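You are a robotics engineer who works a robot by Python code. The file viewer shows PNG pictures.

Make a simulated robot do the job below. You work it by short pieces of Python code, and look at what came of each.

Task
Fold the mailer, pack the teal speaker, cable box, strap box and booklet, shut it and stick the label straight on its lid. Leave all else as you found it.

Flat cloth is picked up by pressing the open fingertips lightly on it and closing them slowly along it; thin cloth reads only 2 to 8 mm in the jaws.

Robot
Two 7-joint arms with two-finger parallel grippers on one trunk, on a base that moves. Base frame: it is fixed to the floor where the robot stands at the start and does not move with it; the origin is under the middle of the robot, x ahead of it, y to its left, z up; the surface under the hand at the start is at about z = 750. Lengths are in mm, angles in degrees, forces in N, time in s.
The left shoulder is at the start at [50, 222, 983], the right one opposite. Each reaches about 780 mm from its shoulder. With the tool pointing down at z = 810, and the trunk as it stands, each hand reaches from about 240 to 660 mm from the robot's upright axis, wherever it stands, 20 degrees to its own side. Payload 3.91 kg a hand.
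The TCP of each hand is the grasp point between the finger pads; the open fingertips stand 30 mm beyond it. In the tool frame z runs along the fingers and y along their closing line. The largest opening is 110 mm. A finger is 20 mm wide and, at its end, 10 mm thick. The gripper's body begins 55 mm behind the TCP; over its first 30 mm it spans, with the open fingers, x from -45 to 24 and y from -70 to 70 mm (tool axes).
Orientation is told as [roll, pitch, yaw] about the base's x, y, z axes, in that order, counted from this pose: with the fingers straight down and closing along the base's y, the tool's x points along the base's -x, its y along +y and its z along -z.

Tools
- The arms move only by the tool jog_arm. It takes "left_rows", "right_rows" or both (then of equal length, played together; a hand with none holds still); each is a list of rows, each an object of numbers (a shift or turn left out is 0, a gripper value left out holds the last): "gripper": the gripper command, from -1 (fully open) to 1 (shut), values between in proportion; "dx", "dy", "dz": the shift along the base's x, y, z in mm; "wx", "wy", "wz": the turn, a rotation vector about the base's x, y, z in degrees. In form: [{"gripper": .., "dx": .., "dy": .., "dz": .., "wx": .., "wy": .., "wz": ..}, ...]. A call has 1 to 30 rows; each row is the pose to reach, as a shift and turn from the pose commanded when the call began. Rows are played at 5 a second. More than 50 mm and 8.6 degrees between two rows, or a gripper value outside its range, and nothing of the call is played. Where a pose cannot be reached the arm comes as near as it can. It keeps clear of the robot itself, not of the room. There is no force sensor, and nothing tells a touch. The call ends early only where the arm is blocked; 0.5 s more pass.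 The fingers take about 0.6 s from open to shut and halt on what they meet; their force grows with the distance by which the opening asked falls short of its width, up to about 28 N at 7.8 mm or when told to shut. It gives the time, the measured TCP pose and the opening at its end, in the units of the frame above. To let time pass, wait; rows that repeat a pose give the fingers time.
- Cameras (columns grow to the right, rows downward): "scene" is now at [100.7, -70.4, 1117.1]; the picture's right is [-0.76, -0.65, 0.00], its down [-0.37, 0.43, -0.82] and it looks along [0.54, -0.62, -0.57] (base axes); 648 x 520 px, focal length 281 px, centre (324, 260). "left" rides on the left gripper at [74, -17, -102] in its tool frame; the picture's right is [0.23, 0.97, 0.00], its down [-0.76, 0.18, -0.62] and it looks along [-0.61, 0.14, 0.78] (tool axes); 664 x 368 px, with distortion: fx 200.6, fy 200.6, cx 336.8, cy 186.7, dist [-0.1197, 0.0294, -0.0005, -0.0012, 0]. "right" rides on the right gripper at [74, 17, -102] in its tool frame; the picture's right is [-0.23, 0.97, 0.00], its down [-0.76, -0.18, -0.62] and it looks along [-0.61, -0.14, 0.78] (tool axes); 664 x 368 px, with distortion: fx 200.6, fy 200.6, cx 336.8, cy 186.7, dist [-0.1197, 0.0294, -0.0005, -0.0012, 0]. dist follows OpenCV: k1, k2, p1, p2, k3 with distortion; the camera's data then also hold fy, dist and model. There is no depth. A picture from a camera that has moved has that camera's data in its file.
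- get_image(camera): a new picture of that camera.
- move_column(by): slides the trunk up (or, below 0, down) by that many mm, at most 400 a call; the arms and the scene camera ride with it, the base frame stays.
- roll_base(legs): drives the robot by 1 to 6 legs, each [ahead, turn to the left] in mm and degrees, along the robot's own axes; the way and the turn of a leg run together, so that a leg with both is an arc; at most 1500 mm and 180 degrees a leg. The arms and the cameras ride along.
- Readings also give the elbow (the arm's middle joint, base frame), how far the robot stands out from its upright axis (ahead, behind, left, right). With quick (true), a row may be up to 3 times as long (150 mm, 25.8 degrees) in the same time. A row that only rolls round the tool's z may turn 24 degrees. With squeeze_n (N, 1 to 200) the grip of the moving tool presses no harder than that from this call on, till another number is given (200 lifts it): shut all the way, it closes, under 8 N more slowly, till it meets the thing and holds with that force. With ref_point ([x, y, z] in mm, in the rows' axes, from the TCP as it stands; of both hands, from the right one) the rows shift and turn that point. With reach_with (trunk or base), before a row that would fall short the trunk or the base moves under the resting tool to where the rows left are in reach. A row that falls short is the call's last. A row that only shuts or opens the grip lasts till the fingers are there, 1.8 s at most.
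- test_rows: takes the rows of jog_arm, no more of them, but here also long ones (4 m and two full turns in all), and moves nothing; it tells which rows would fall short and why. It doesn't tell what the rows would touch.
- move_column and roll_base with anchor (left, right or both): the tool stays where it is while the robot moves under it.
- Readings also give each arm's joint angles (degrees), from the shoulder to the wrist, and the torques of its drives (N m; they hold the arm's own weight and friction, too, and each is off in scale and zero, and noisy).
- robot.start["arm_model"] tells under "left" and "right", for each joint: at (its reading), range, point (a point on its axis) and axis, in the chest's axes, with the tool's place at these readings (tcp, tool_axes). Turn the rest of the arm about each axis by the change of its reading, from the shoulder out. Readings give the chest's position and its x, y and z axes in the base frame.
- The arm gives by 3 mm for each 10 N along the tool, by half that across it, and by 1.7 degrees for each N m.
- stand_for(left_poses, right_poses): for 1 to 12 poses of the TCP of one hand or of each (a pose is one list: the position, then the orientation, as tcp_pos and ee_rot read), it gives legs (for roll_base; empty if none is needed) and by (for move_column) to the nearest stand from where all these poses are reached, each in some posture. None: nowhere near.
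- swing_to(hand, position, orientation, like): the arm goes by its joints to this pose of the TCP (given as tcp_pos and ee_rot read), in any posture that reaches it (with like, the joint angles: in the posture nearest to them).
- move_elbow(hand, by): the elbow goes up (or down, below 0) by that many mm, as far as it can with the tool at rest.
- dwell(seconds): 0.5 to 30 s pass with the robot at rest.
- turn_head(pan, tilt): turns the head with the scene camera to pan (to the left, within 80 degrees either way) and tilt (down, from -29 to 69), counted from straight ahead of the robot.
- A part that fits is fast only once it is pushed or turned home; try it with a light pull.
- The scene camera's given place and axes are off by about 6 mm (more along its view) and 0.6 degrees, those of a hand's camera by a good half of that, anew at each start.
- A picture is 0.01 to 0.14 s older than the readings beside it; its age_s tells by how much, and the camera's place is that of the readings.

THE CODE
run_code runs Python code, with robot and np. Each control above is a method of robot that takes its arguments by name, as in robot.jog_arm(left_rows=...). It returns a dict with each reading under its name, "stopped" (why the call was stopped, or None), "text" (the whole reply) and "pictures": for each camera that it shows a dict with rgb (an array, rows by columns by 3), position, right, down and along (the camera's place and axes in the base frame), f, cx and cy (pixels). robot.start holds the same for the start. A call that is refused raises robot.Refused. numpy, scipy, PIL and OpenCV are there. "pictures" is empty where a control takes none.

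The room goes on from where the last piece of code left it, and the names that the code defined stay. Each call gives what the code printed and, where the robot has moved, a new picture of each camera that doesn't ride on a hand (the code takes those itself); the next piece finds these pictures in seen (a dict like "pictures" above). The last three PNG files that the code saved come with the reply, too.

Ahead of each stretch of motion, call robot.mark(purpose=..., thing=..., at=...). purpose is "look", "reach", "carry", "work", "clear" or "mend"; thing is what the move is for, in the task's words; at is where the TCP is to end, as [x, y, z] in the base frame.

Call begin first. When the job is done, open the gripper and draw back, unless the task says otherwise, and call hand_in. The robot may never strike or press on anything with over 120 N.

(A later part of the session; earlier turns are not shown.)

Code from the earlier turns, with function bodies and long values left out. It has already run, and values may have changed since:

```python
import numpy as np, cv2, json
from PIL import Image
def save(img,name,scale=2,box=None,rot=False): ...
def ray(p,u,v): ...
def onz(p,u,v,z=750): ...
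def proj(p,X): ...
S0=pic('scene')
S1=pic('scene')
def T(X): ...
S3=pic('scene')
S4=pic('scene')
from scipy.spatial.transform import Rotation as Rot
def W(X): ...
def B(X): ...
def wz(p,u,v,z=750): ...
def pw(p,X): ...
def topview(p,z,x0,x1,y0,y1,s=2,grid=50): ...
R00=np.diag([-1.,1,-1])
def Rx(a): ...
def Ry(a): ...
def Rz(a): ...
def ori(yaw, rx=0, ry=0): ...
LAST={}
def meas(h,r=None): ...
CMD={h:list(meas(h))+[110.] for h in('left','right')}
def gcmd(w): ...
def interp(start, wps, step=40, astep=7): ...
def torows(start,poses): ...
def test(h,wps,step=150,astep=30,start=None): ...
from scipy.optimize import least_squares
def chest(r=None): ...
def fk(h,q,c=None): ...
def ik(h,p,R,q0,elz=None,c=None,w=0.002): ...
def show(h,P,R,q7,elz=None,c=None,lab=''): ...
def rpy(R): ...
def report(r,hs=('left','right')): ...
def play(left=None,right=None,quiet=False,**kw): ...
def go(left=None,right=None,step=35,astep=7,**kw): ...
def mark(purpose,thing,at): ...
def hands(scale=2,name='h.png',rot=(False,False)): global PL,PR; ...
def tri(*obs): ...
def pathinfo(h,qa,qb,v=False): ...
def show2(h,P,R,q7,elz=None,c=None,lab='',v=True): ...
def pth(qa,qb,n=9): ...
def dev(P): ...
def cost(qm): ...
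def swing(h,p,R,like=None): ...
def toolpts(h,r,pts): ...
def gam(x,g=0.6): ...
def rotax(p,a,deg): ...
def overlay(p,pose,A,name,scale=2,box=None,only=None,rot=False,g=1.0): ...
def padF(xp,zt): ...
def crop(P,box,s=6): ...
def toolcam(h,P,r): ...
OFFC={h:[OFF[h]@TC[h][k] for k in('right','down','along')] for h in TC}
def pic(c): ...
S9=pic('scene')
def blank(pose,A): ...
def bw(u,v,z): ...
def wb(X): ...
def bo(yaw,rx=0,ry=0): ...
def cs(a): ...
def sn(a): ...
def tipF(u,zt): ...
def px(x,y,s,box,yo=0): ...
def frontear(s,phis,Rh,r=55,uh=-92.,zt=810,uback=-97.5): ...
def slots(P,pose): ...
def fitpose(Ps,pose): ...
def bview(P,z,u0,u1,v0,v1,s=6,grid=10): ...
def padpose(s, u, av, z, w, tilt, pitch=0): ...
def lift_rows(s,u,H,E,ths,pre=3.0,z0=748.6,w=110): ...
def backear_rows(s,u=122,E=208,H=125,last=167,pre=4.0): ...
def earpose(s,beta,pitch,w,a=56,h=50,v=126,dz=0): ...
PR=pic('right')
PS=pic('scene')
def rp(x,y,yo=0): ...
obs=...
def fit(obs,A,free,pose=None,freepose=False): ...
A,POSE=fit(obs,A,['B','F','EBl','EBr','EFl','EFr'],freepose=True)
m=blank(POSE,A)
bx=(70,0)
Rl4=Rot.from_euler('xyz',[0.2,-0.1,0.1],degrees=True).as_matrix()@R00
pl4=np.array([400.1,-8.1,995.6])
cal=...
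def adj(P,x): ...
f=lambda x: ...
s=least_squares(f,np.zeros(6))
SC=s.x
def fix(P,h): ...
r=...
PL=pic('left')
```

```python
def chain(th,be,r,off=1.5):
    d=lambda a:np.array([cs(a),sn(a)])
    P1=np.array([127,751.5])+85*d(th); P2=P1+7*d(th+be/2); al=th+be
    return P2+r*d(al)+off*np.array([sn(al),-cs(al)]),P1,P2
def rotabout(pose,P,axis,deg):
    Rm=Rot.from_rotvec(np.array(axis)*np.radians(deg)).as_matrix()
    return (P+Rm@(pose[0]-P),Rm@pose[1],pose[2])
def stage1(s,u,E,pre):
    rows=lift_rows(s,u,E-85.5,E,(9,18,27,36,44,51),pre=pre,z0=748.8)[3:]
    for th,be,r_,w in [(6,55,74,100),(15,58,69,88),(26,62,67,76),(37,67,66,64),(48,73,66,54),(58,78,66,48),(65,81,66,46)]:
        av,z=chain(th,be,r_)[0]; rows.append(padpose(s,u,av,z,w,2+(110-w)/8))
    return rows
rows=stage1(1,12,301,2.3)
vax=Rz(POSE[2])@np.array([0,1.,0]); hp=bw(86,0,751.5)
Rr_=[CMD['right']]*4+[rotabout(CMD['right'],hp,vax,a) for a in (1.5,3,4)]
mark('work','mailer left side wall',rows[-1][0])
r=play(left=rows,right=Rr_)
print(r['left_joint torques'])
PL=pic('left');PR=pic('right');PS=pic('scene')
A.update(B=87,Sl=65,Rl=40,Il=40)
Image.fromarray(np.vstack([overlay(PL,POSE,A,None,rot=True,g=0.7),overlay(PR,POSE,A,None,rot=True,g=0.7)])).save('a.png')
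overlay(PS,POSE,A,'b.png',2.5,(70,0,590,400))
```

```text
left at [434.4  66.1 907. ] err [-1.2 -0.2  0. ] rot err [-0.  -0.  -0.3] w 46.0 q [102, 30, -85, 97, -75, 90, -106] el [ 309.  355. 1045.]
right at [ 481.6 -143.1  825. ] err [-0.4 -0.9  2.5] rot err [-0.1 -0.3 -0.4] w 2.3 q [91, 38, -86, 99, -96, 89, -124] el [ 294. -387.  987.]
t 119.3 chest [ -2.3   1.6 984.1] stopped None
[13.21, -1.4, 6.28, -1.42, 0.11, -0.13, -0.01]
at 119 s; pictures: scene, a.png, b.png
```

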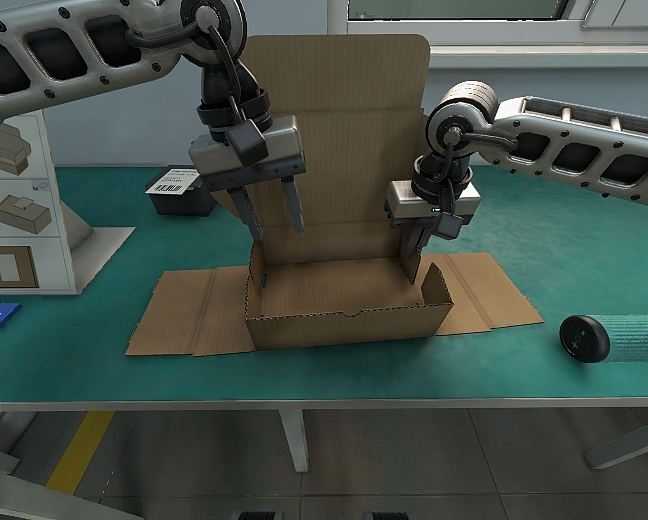

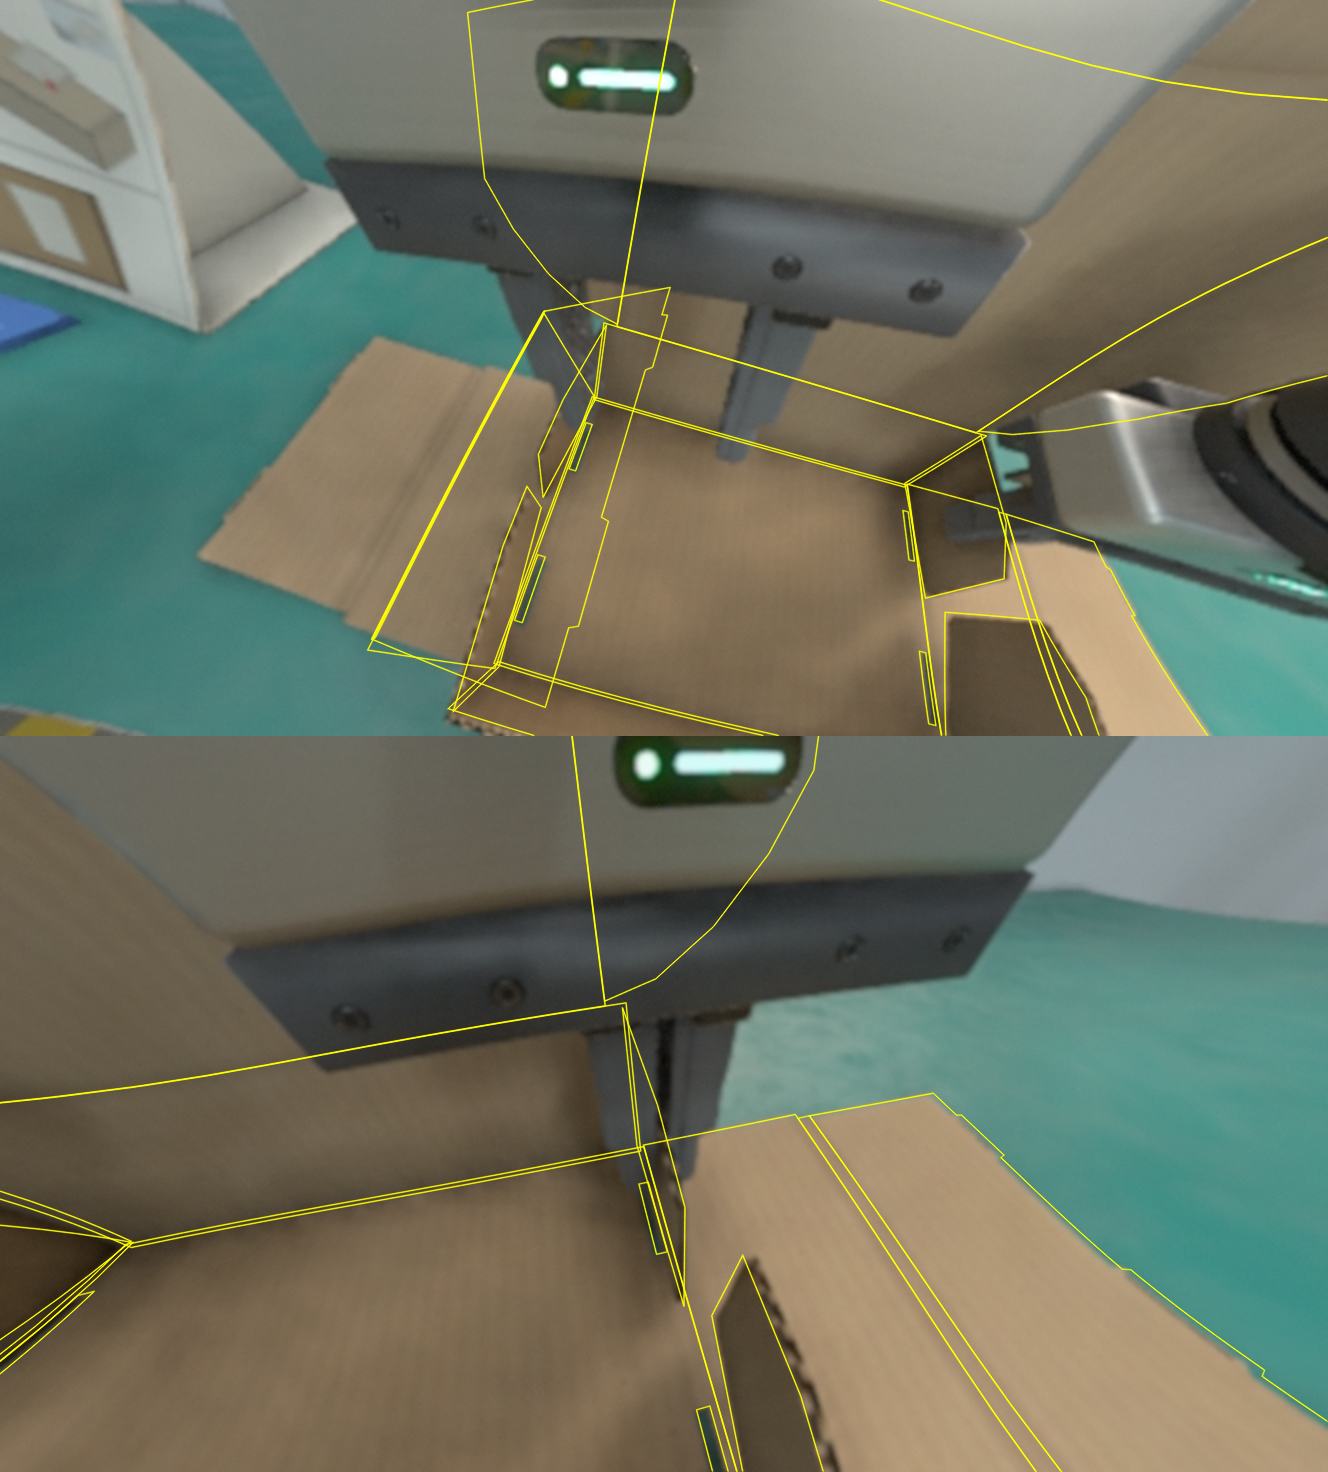

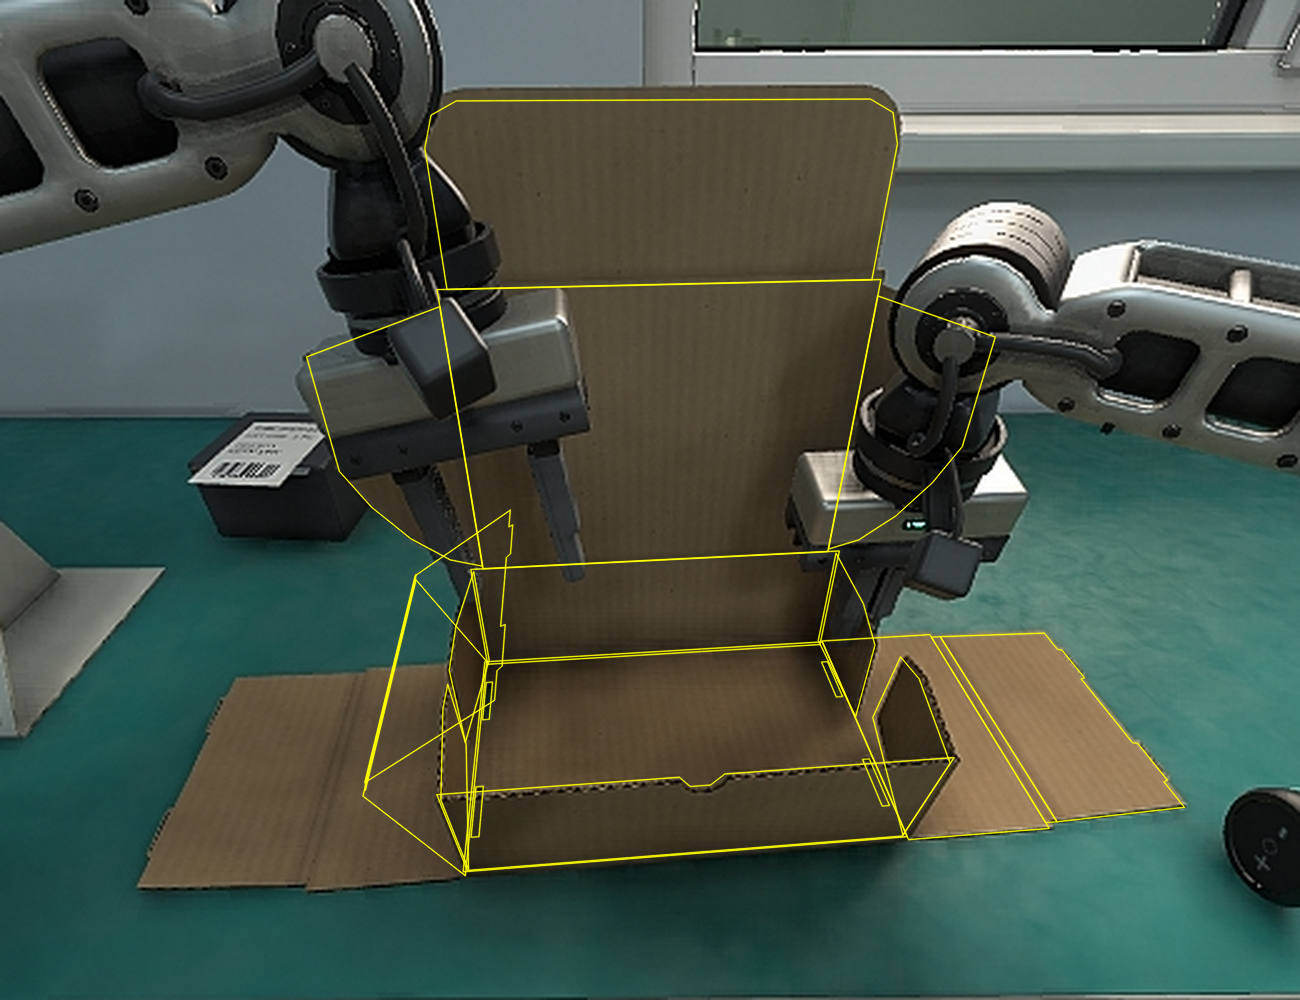

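```python
mark('mend','mailer left side wall',padpose(1,16,298,749,110,2)[0])
e=rotabout(CMD['right'],hp,vax,-4.5); e=(e[0]+np.array([0,0,-5.]),e[1],e[2])
Lr=interp(CMD['left'],[(bw(14,200,895),bo(0,-4),100,3),padpose(1,16,309,790,110,2)+(3,),padpose(1,16,307,760,110,2),padpose(1,16,306,751,110,2),padpose(1,16,306,748.8,110,2)])
r=play(left=Lr,right=interp(CMD['right'],[e+(4,)]))
print(r['right_joint torques'],r['left_joint torques'], wb(meas('left')[0]))
PL=pic('left');PR=pic('right')
Image.fromarray(bview(PL,752.6,-90,100,200,340,5)).save('c.png')
Image.fromarray(np.vstack([overlay(PL,POSE,dict(A,Sl=0,Rl=0,Il=0,B=91),None,rot=True,g=0.7),overlay(PR,POSE,dict(A,Sl=0,Rl=0,Il=0,B=91),None,rot=True,g=0.7)])).save('a.png')
```

```text
left at [423.3 228.4 782.1] err [-1.7  0.1  1.4] rot err [ 0.2  0.  -0.2] w 109.7 q [93, 54, -96, 108, -88, 85, -121] el [239. 453. 991.]
right at [ 476.8 -143.6  821.7] err [ 0.2 -1.   8. ] rot err [ 0.1  0.4 -0.3] w 2.3 q [91, 40, -86, 103, -100, 87, -122] el [ 290. -394.  987.]
t 121.5 chest [ -2.5   0.  982.1] stopped None
[6.16, -1.84, 1.3, 1.57, 0.6, -0.43, -0.14] [10.31, -1.61, 5.41, -1.38, -0.21, -0.3, -0.08] [ 14.36172243 252.30168085 782.1       ]
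at 122 s; pictures: scene, c.png, a.png
```

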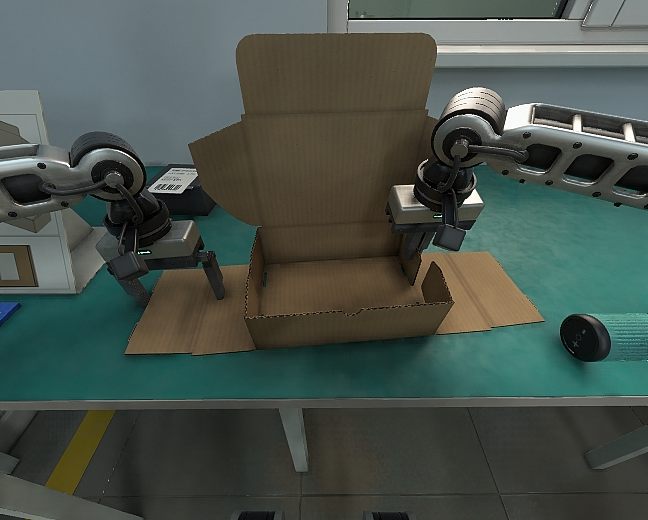

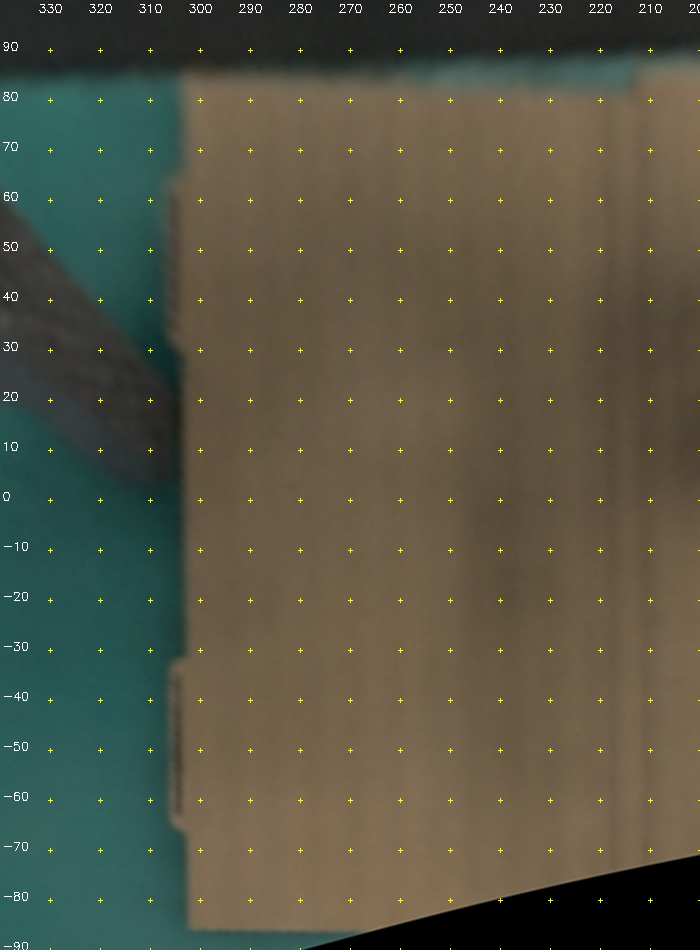

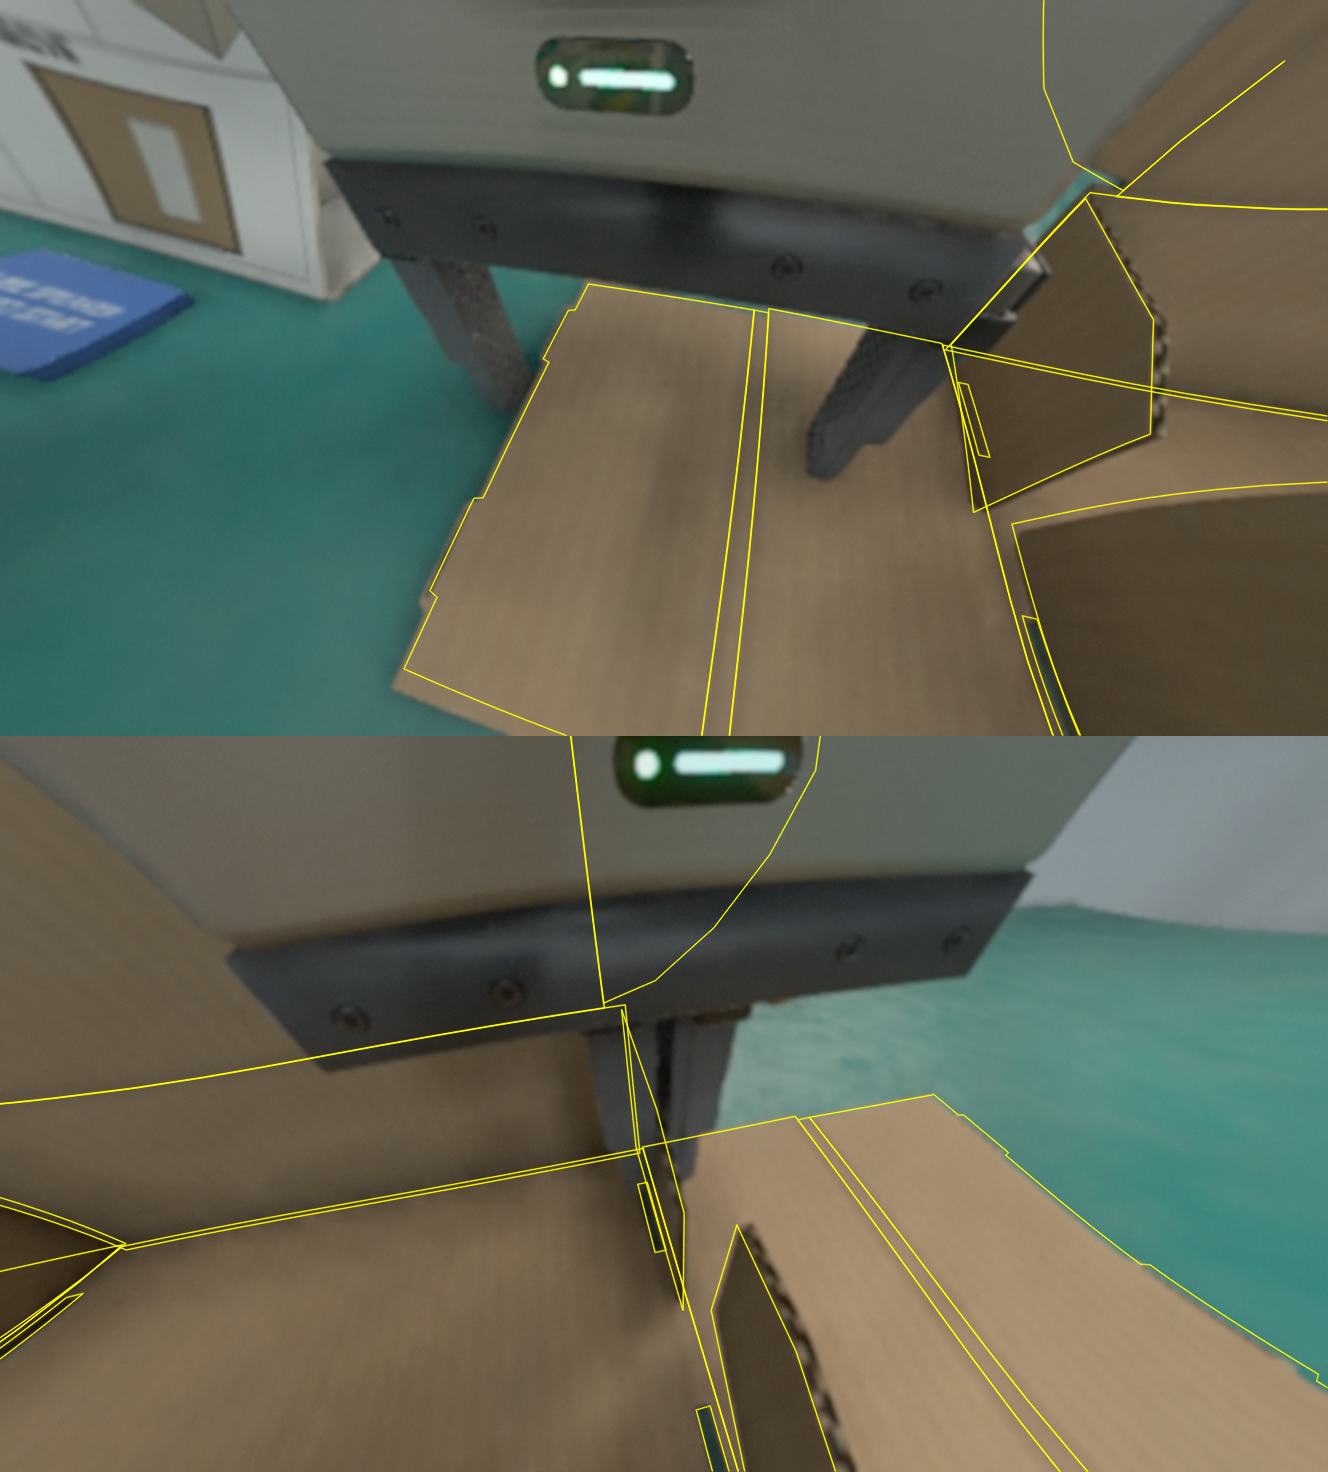

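```python
POSE=[430.3,-24.8,5.55]
mark('work','mailer left side wall',padpose(1,16,262,810,110,2)[0])
def lift2(s,u,H,L,b0,betas,pres,z0=748.8):
    rows=[padpose(s,u,H+L*cs(b0)-pres[0]/3,z0,110,2),padpose(s,u,H+L*cs(b0)-pres[0],z0,110,2)]
    for b,p_ in zip(betas,pres[1:]): rows.append(padpose(s,u,H+L*cs(b)-p_,z0+0.7+L*(sn(b)-sn(b0)),110,2))
    return rows
rows=lift2(1,16,215.5,85.5,4,(11,19,27,35,43,50),(3.5,5,6,6.5,7,7,6.5))
r=play(left=rows)
print(r['left_joint torques'])
PL=pic('left');PR=pic('right');PS=pic('scene')
A.update(B=91,Sl=0,Rl=25,Il=25)
overlay(PL,POSE,A,'a.png',rot=True,g=0.7)
overlay(PS,POSE,A,'b.png',2.5,(70,100,590,400))
```

```text
left at [426.  186.3 841.8] err [0.  0.5 0.9] rot err [ 0.9 -0.1  0.2] w 109.8 q [98, 47, -91, 107, -83, 92, -115] el [ 264.  428. 1014.]
right at [ 476.8 -143.6  821.7] err [ 0.2 -1.   8. ] rot err [-0.   0.3 -0.3] w 2.3 q [91, 40, -86, 103, -100, 87, -122] el [ 290. -394.  987.]
t 123.6 chest [-2.400e+00  3.000e-01  9.819e+02] stopped None
[10.42, -2.57, 6.59, -0.57, 0.66, -1.14, -0.09]
at 124 s; pictures: scene, a.png, b.png
```

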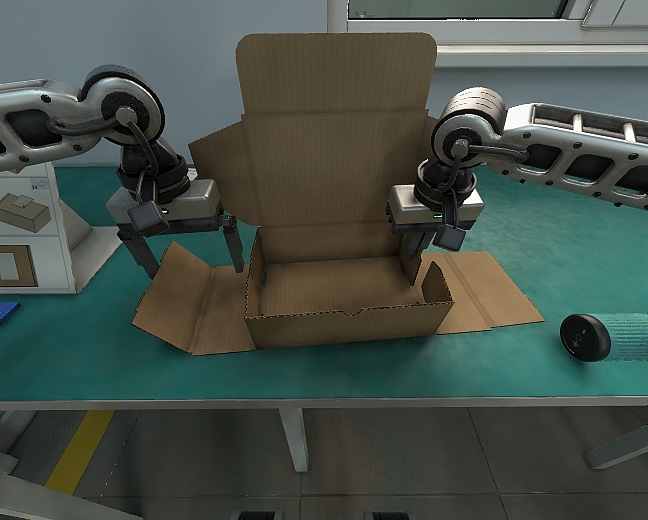

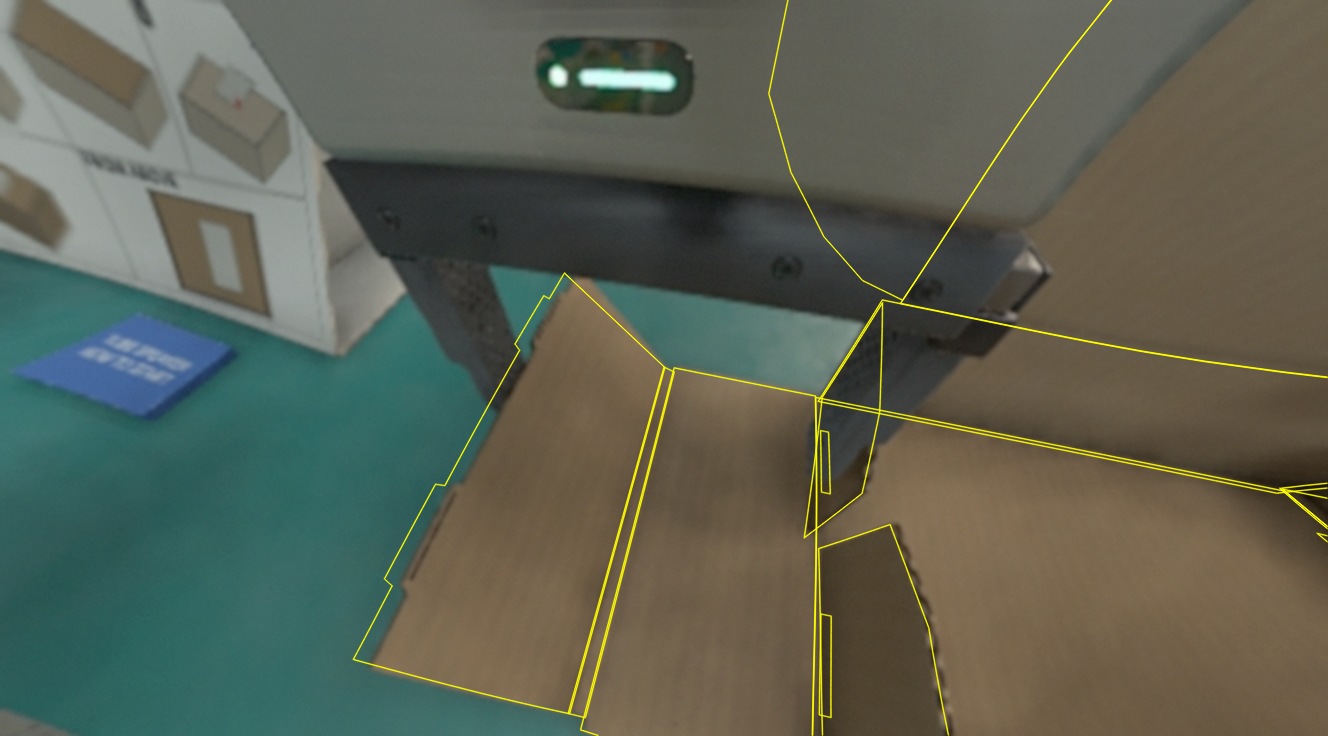

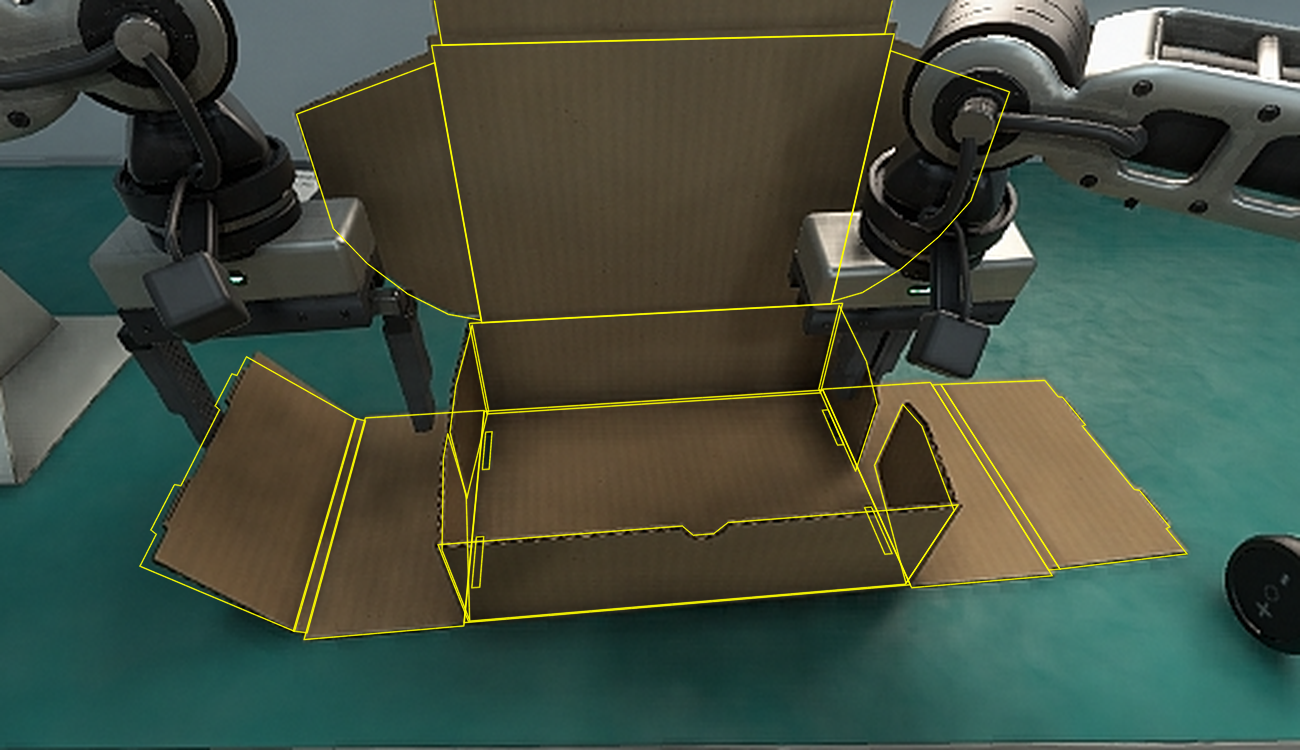

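```python
hp=bw(86,0,751.5); vax=Rz(POSE[2])@np.array([0,1.,0])
def stage1b(s,u):
    rows=[]
    for th,be,r_,w in [(7,58,72,98),(16,60,68,86),(26,63,66,74),(37,68,65,62),(48,73,65,54),(58,78,65,48),(65,81,65,46)]:
        av,z=chain(th,be,r_)[0]; rows.append(padpose(s,u,av,z,w,2+(110-w)/8))
    return rows
rows=stage1b(1,14)
e=(CMD['right'][0]+np.array([0,0,4.]),CMD['right'][1],0.)
Rr_=[rotabout(e,hp,vax,a) for a in (1.5,3.5,4.5)]
mark('work','mailer left side wall',rows[-1][0])
r=play(left=rows,right=Rr_)
print(r['left_joint torques'])
PL=pic('left');PR=pic('right');PS=pic('scene')
A.update(B=87,Sl=65,Rl=40,Il=40)
Image.fromarray(np.vstack([overlay(PL,POSE,A,None,rot=True,g=0.7),overlay(PR,POSE,A,None,rot=True,g=0.7)])).save('a.png')
overlay(PS,POSE,A,'b.png',2.5,(70,100,590,400))
```

```text
left at [434.7  66.3 906.3] err [-0.8 -0.4 -0.1] rot err [ 0.2  0.  -0.2] w 46.2 q [102, 30, -85, 97, -76, 90, -106] el [ 311.  354. 1045.]
right at [ 483.1 -143.2  826.2] err [ 1.1 -1.1  4.7] rot err [ 0.  -0.6 -0.3] w 2.3 q [91, 38, -86, 99, -96, 89, -125] el [ 290. -387.  989.]
t 125.6 chest [ -2.9   1.7 984.7] stopped None
[12.58, -2.12, 5.73, -0.99, 0.41, -0.16, 0.03]
at 126 s; pictures: scene, a.png, b.png
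```

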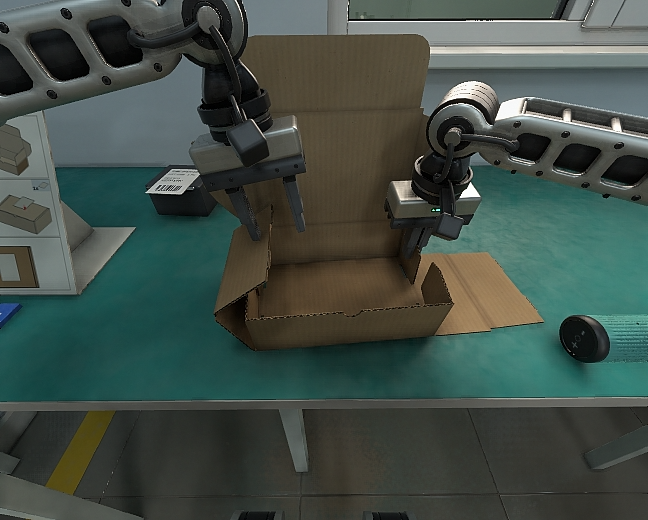

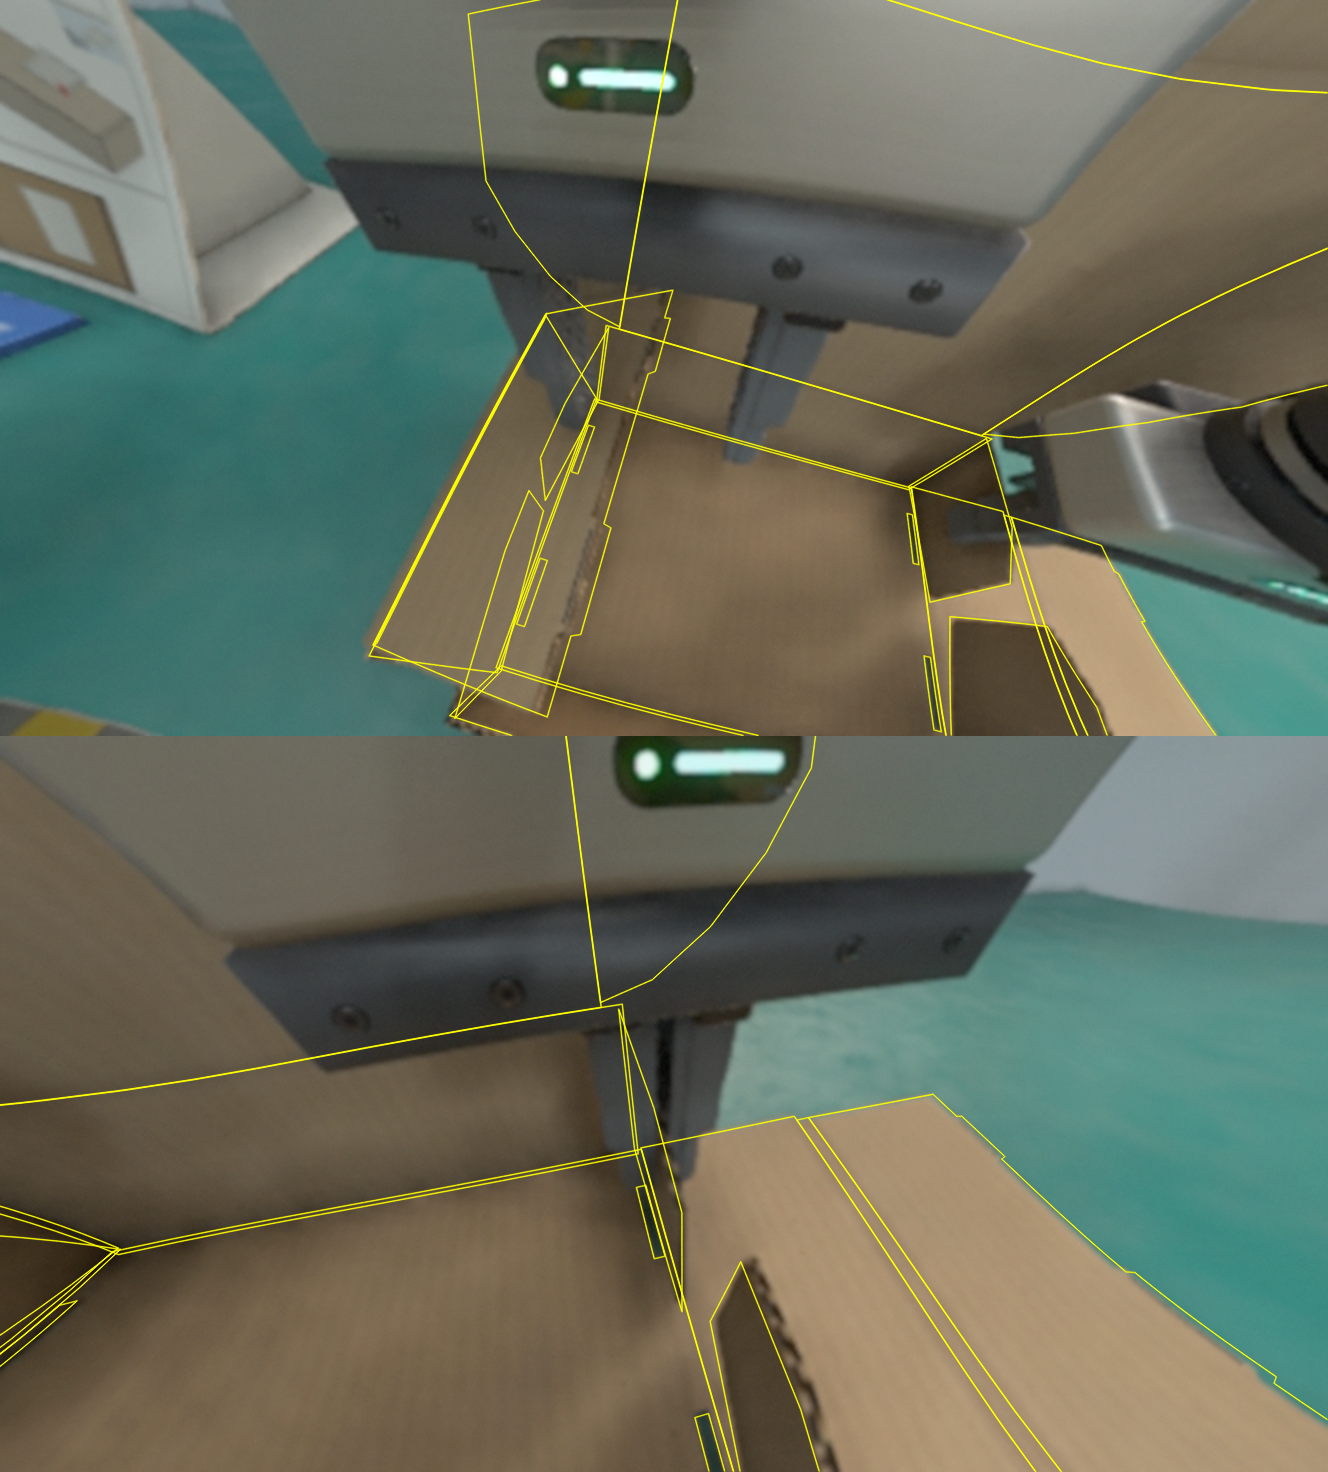

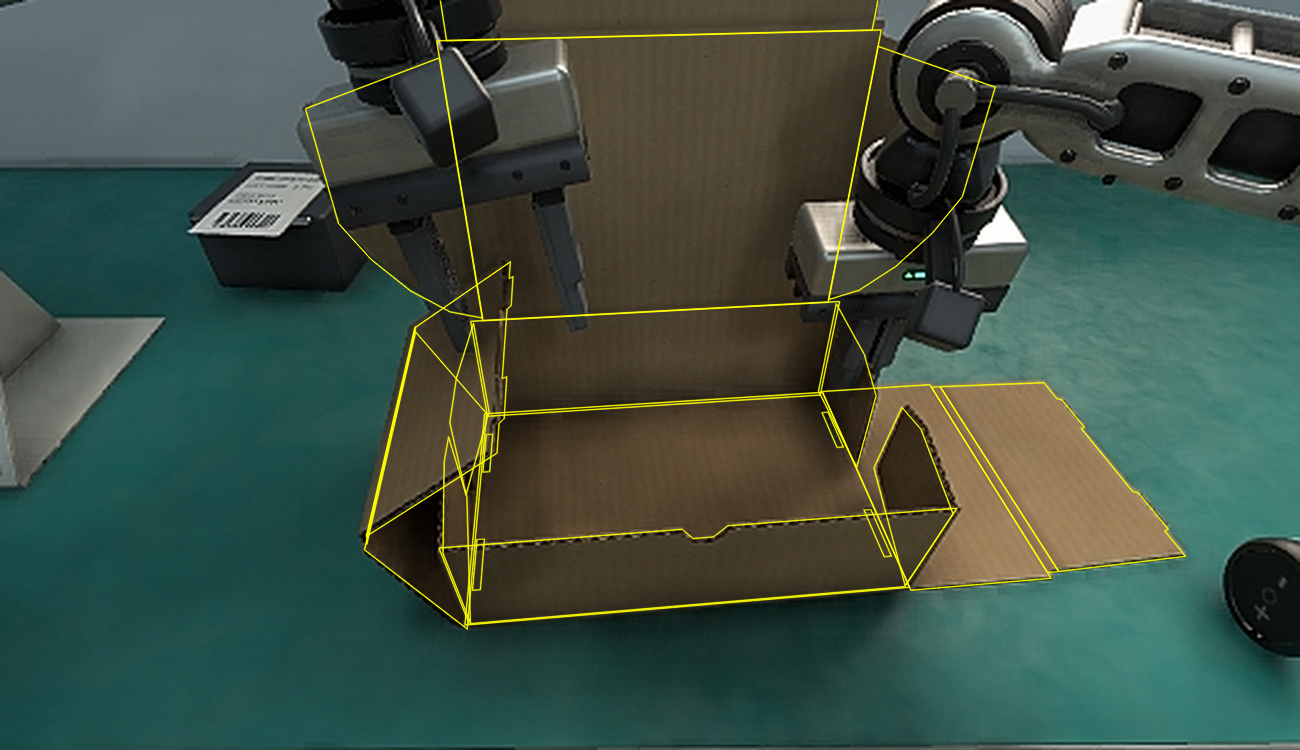

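```python
def roll(s,u,th,be,tau,gap,r=48,hx=1.0,pitch=0):
    C,P1,P2=chain(th,be,r); C=C+np.array([hx,0]); al=th+be; t=90-th+tau
    nI=np.array([sn(al),-cs(al)]); c=np.array([cs(t),-sn(t)]); nS=np.array([sn(th),-cs(th)])
    Pi=C+8*max(0,sn(al+t))*nI
    w=max(0,(1.5+gap-(Pi-np.array([127+hx,751.5]))@nS)/(c@nS)); Po=Pi+w*c
    return padpose(s,u,Po[0],Po[1],w,t,pitch)
SCH=[(38,48,4,9),(47,60,9,8),(57,72,14,6),(66,82,18,4),(75,90,20,2),(83,96,20,1),(89,103,19,0.5),(90,116,16,0.5),(90,131,12,0.5),(90,146,8,0.5),(90,160,4,0.5)]
def release_rows(s,u):
    rows=[]
    for th,be,w in [(55,75,46),(45,64,46),(37,50,44)]:
        av,z=chain(th,be,70)[0]; rows.append(padpose(s,u,av,z,w,10))
    rows+=interp(rows[-1],[padpose(s,u,232,892,36,18),padpose(s,u,268,882,32,32),padpose(s,u,276,852,30,48),roll(s,u,28,26,-3,12)],40,8)
    return rows
rel=release_rows(1,4)
st2=[roll(1,2,*x) for x in SCH]
for p,R,w in rel+st2: print(wb(p).round(0),rpy(Rz(-POSE[2])@R).round(0),round(w))
rr=robot.test_rows(left_rows=torows(CMD['left'],rel+st2)); print(rr['text'])
q=LAST['r']['left_joint angles']
for p,R,w in rel[3::2]+st2[::3]:
    q,e,el=ik('left',p,R,np.array(q),1010); print(q.round(),el.round(),fk('left',q)[2][5].round())
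```

```text
[  4. 114. 916.] [-10.   0.   0.] 46
[  4. 150. 919.] [-10.   0.   0.] 46
[  4. 187. 912.] [-10.   0.   0.] 44
[  4. 224. 926.] [-18.   0.   0.] 36
[  4. 247. 921.] [-25.   0.   0.] 34
[  4. 270. 916.] [-32.   0.   0.] 32
[  4. 276. 905.] [-37.   0.   0.] 31
[  4. 282. 894.] [-43.   0.   0.] 31
[  4. 288. 883.] [-48.   0.   0.] 30
[  4. 282. 858.] [-54.   0.   0.] 29
[  4. 277. 833.] [-59.   0.   0.] 28
[  2. 245. 856.] [-56.   0.   0.] 45
[  2. 218. 865.] [-52.   0.   0.] 53
[  2. 187. 867.] [-47.   0.   0.] 58
[  2. 163. 865.] [-42.   0.   0.] 60
[  2. 142. 861.] [-35.   0.   0.] 60
[  2. 126. 857.] [-27.   0.   0.] 59
[  2. 114. 851.] [-20.   0.   0.] 58
[  2. 112. 842.] [-16.   0.   0.] 54
[  2. 113. 834.] [-12.   0.   0.] 47
[  2. 116. 827.] [-8.  0.  0.] 37
[  2. 119. 822.] [-4.  0.  0.] 27
every row is in reach
[  96.   56.  -74.  107.  -71.   93. -120.] [ 227.  461. 1010.] [ 407.  257. 1107.]
[ 102.   70.  -86.  106.  -59.   81. -137.] [ 163.  498. 1010.] [ 398.  345. 1077.]
[ 109.   76. -103.  106.  -48.   71. -150.] [ 134.  508. 1010.] [ 394.  385. 1034.]
[ 115.   77. -122.  104.  -34.   61. -168.] [ 125.  511. 1010.] [392. 409. 971.]
[ 111.   75. -119.  107.  -32.   54. -167.] [ 140.  506. 1010.] [393. 376. 962.]
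[ 100.   61.  -98.  112.  -58.   55. -132.] [ 207.  475. 1010.] [ 404.  264. 1006.]
[  96.   42.  -89.  108.  -78.   74. -109.] [ 280.  408. 1010.] [ 415.  154. 1029.]
[  96.   35.  -91.  105.  -83.   83. -105.] [ 300.  380. 1010.] [ 418.  117. 1015.]
at 126 s; pictures: scene
```

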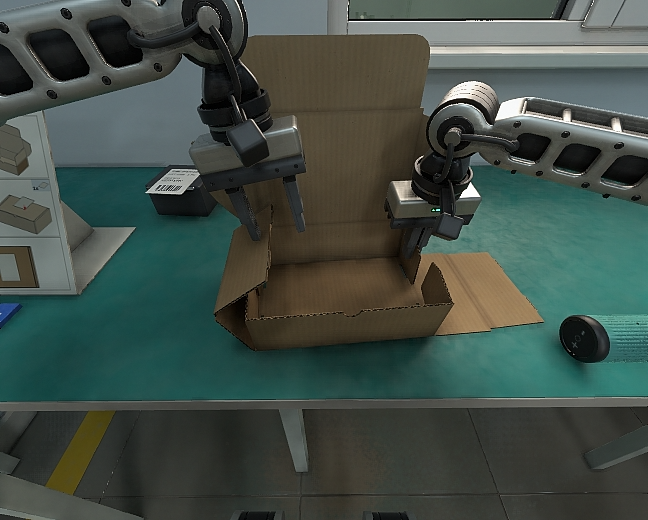

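```python
mark('reach','mailer left inner wall',rel[-1][0])
r=play(left=rel)
PL=pic('left');PR=pic('right');PS=pic('scene')
A.update(B=87,Sl=31,Rl=19,Il=19)
overlay(PL,POSE,A,'a.png',rot=True,g=0.7)
overlay(PS,POSE,A,'b.png',2.5,(40,100,560,400))
```

```text
left at [408.6 250.4 834.5] err [ 1.1 -0.5  1.5] rot err [-0.2 -0.3 -0.2] w 28.3 q [71, 79, -78, 103, -37, 62, -170] el [123. 512. 962.]
right at [ 483.  -143.2  826.1] err [ 1.  -1.1  4.6] rot err [ 0.  -0.6 -0.3] w 2.3 q [91, 38, -86, 99, -96, 89, -125] el [ 296. -388.  989.]
t 128.3 chest [-3.000e+00  7.000e-01  9.836e+02] stopped None
at 128 s; pictures: scene, a.png, b.png
```

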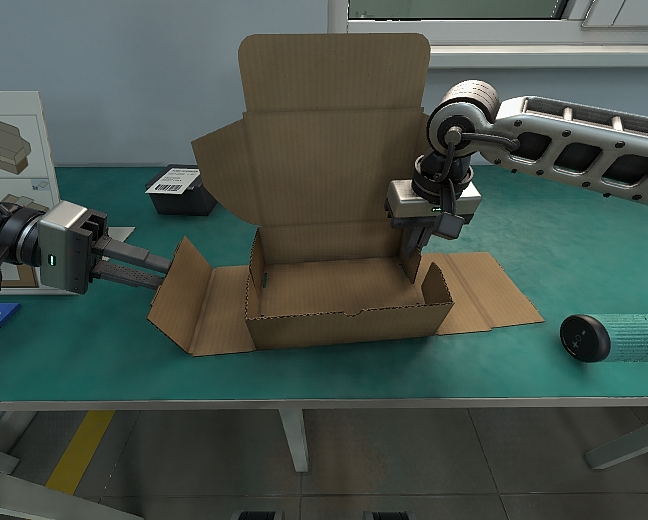

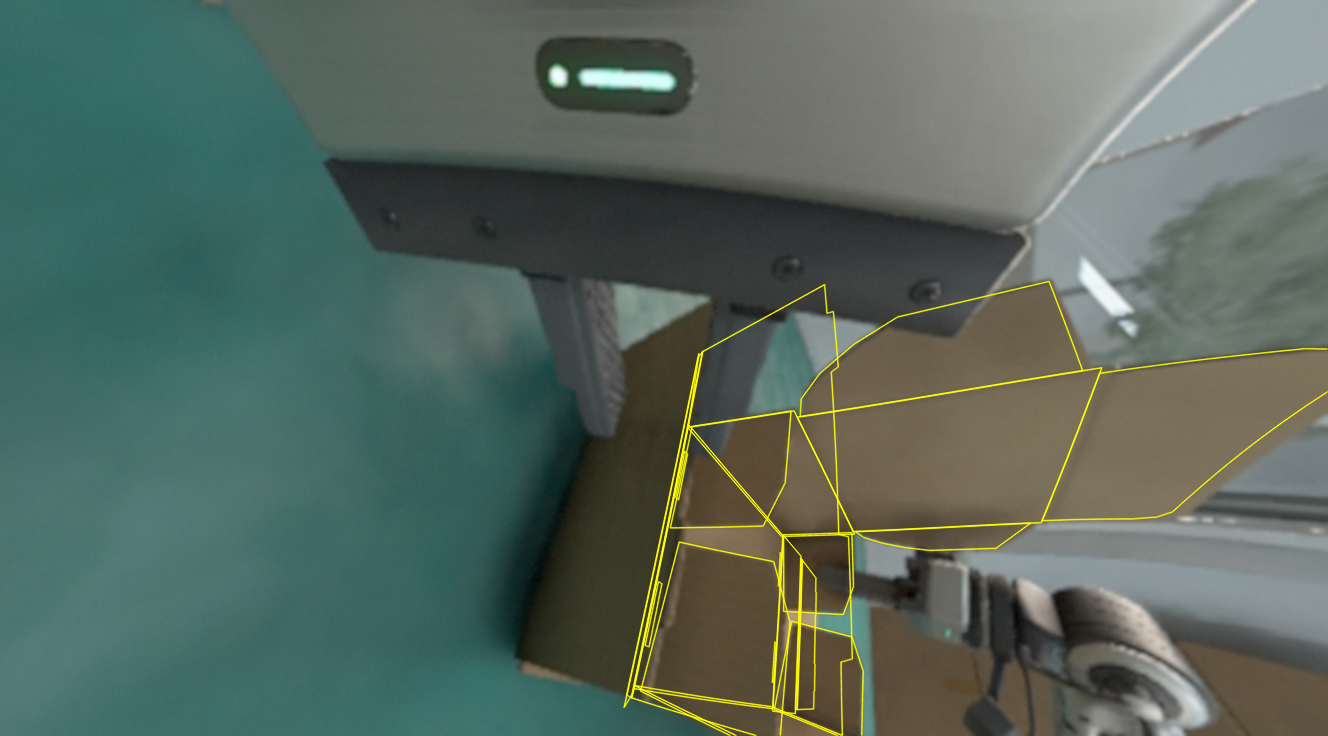

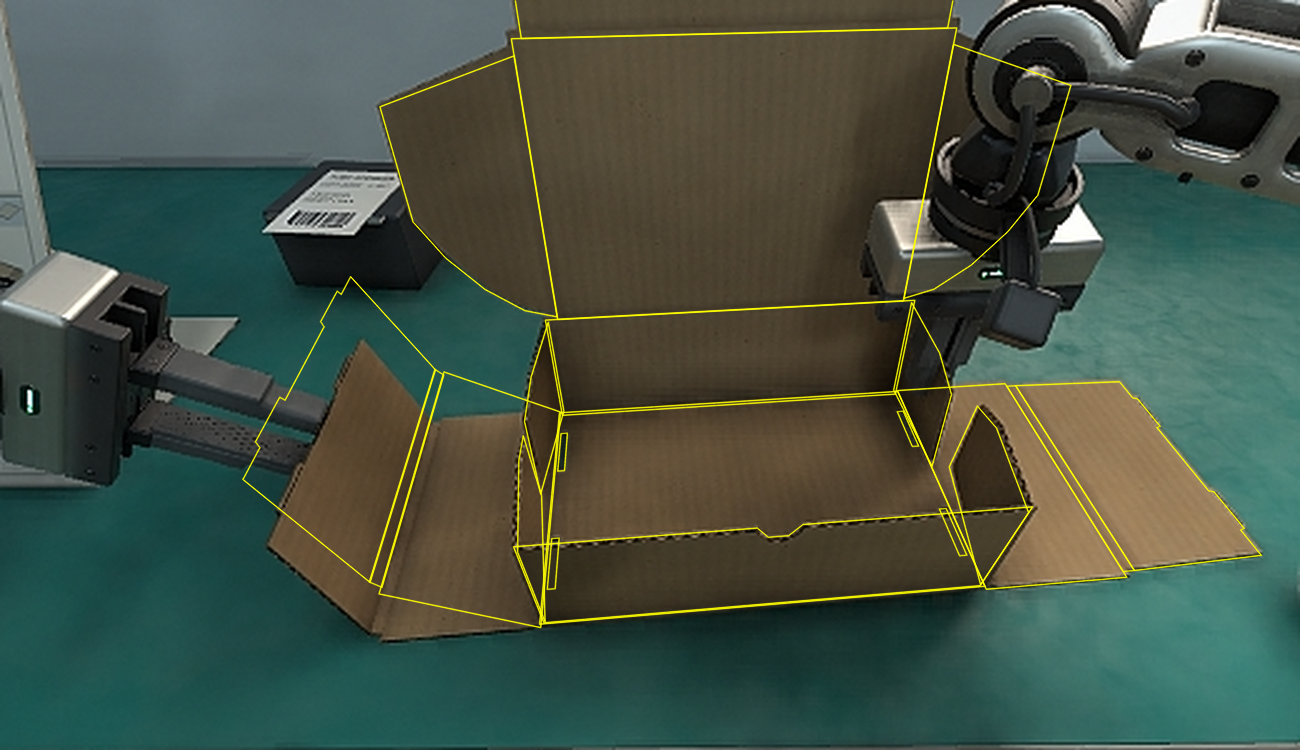

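```python
bx=(40,100)
def fitchain(s,obs):
    n='l' if s>0 else 'r'
    def f(x):
        m=blank(POSE,dict(A,**{'S'+n:x[0],'R'+n:x[1]/2,'I'+n:x[1]/2})); return np.concatenate([pw(P,m[k][i])[0]-np.array(uv) for P,k,i,uv in obs])
    so=least_squares(f,[A['S'+n],A['R'+n]*2]); print(so.x.round(1),so.fun.round(1)); A.update({'S'+n:so.x[0],'R'+n:so.x[1]/2,'I'+n:so.x[1]/2}); return so.x
x=fitchain(1,[(PS,'Il',11,px(268,545,2.5,bx)),(PS,'Il',2,px(362,340,2.5,bx)),(PS,'Sl',3,px(381,640,2.5,bx))])
print(chain(x[0],x[1],82)[0], [wb(p).round(1) for p in toolpts('left',LAST['r'],[(0,-14,30),(0,-24,30),(0,14,30),(0,24,30)])])
print(LAST['r']['left_joint torques'])
overlay(PL,POSE,A,'a.png',rot=True,g=0.7)
save(gam(PS['rgb'],0.7),'b.png',7,(80,215,260,365))
```

```text
[-1.5 74.4] [-0.   0.1 -0.1 -0.7 -0.1  1.1]
[243.1519414  831.30036227] [array([  4.9, 243.1, 831.2]), array([  4.9, 238. , 839.8]), array([  5.1, 257.5, 807.1]), array([  5.1, 262.6, 798.5])]
[7.04, 1.46, 5.67, 0.42, 0.82, 0.18, -0.06]
at 128 s; pictures: a.png, b.png
```

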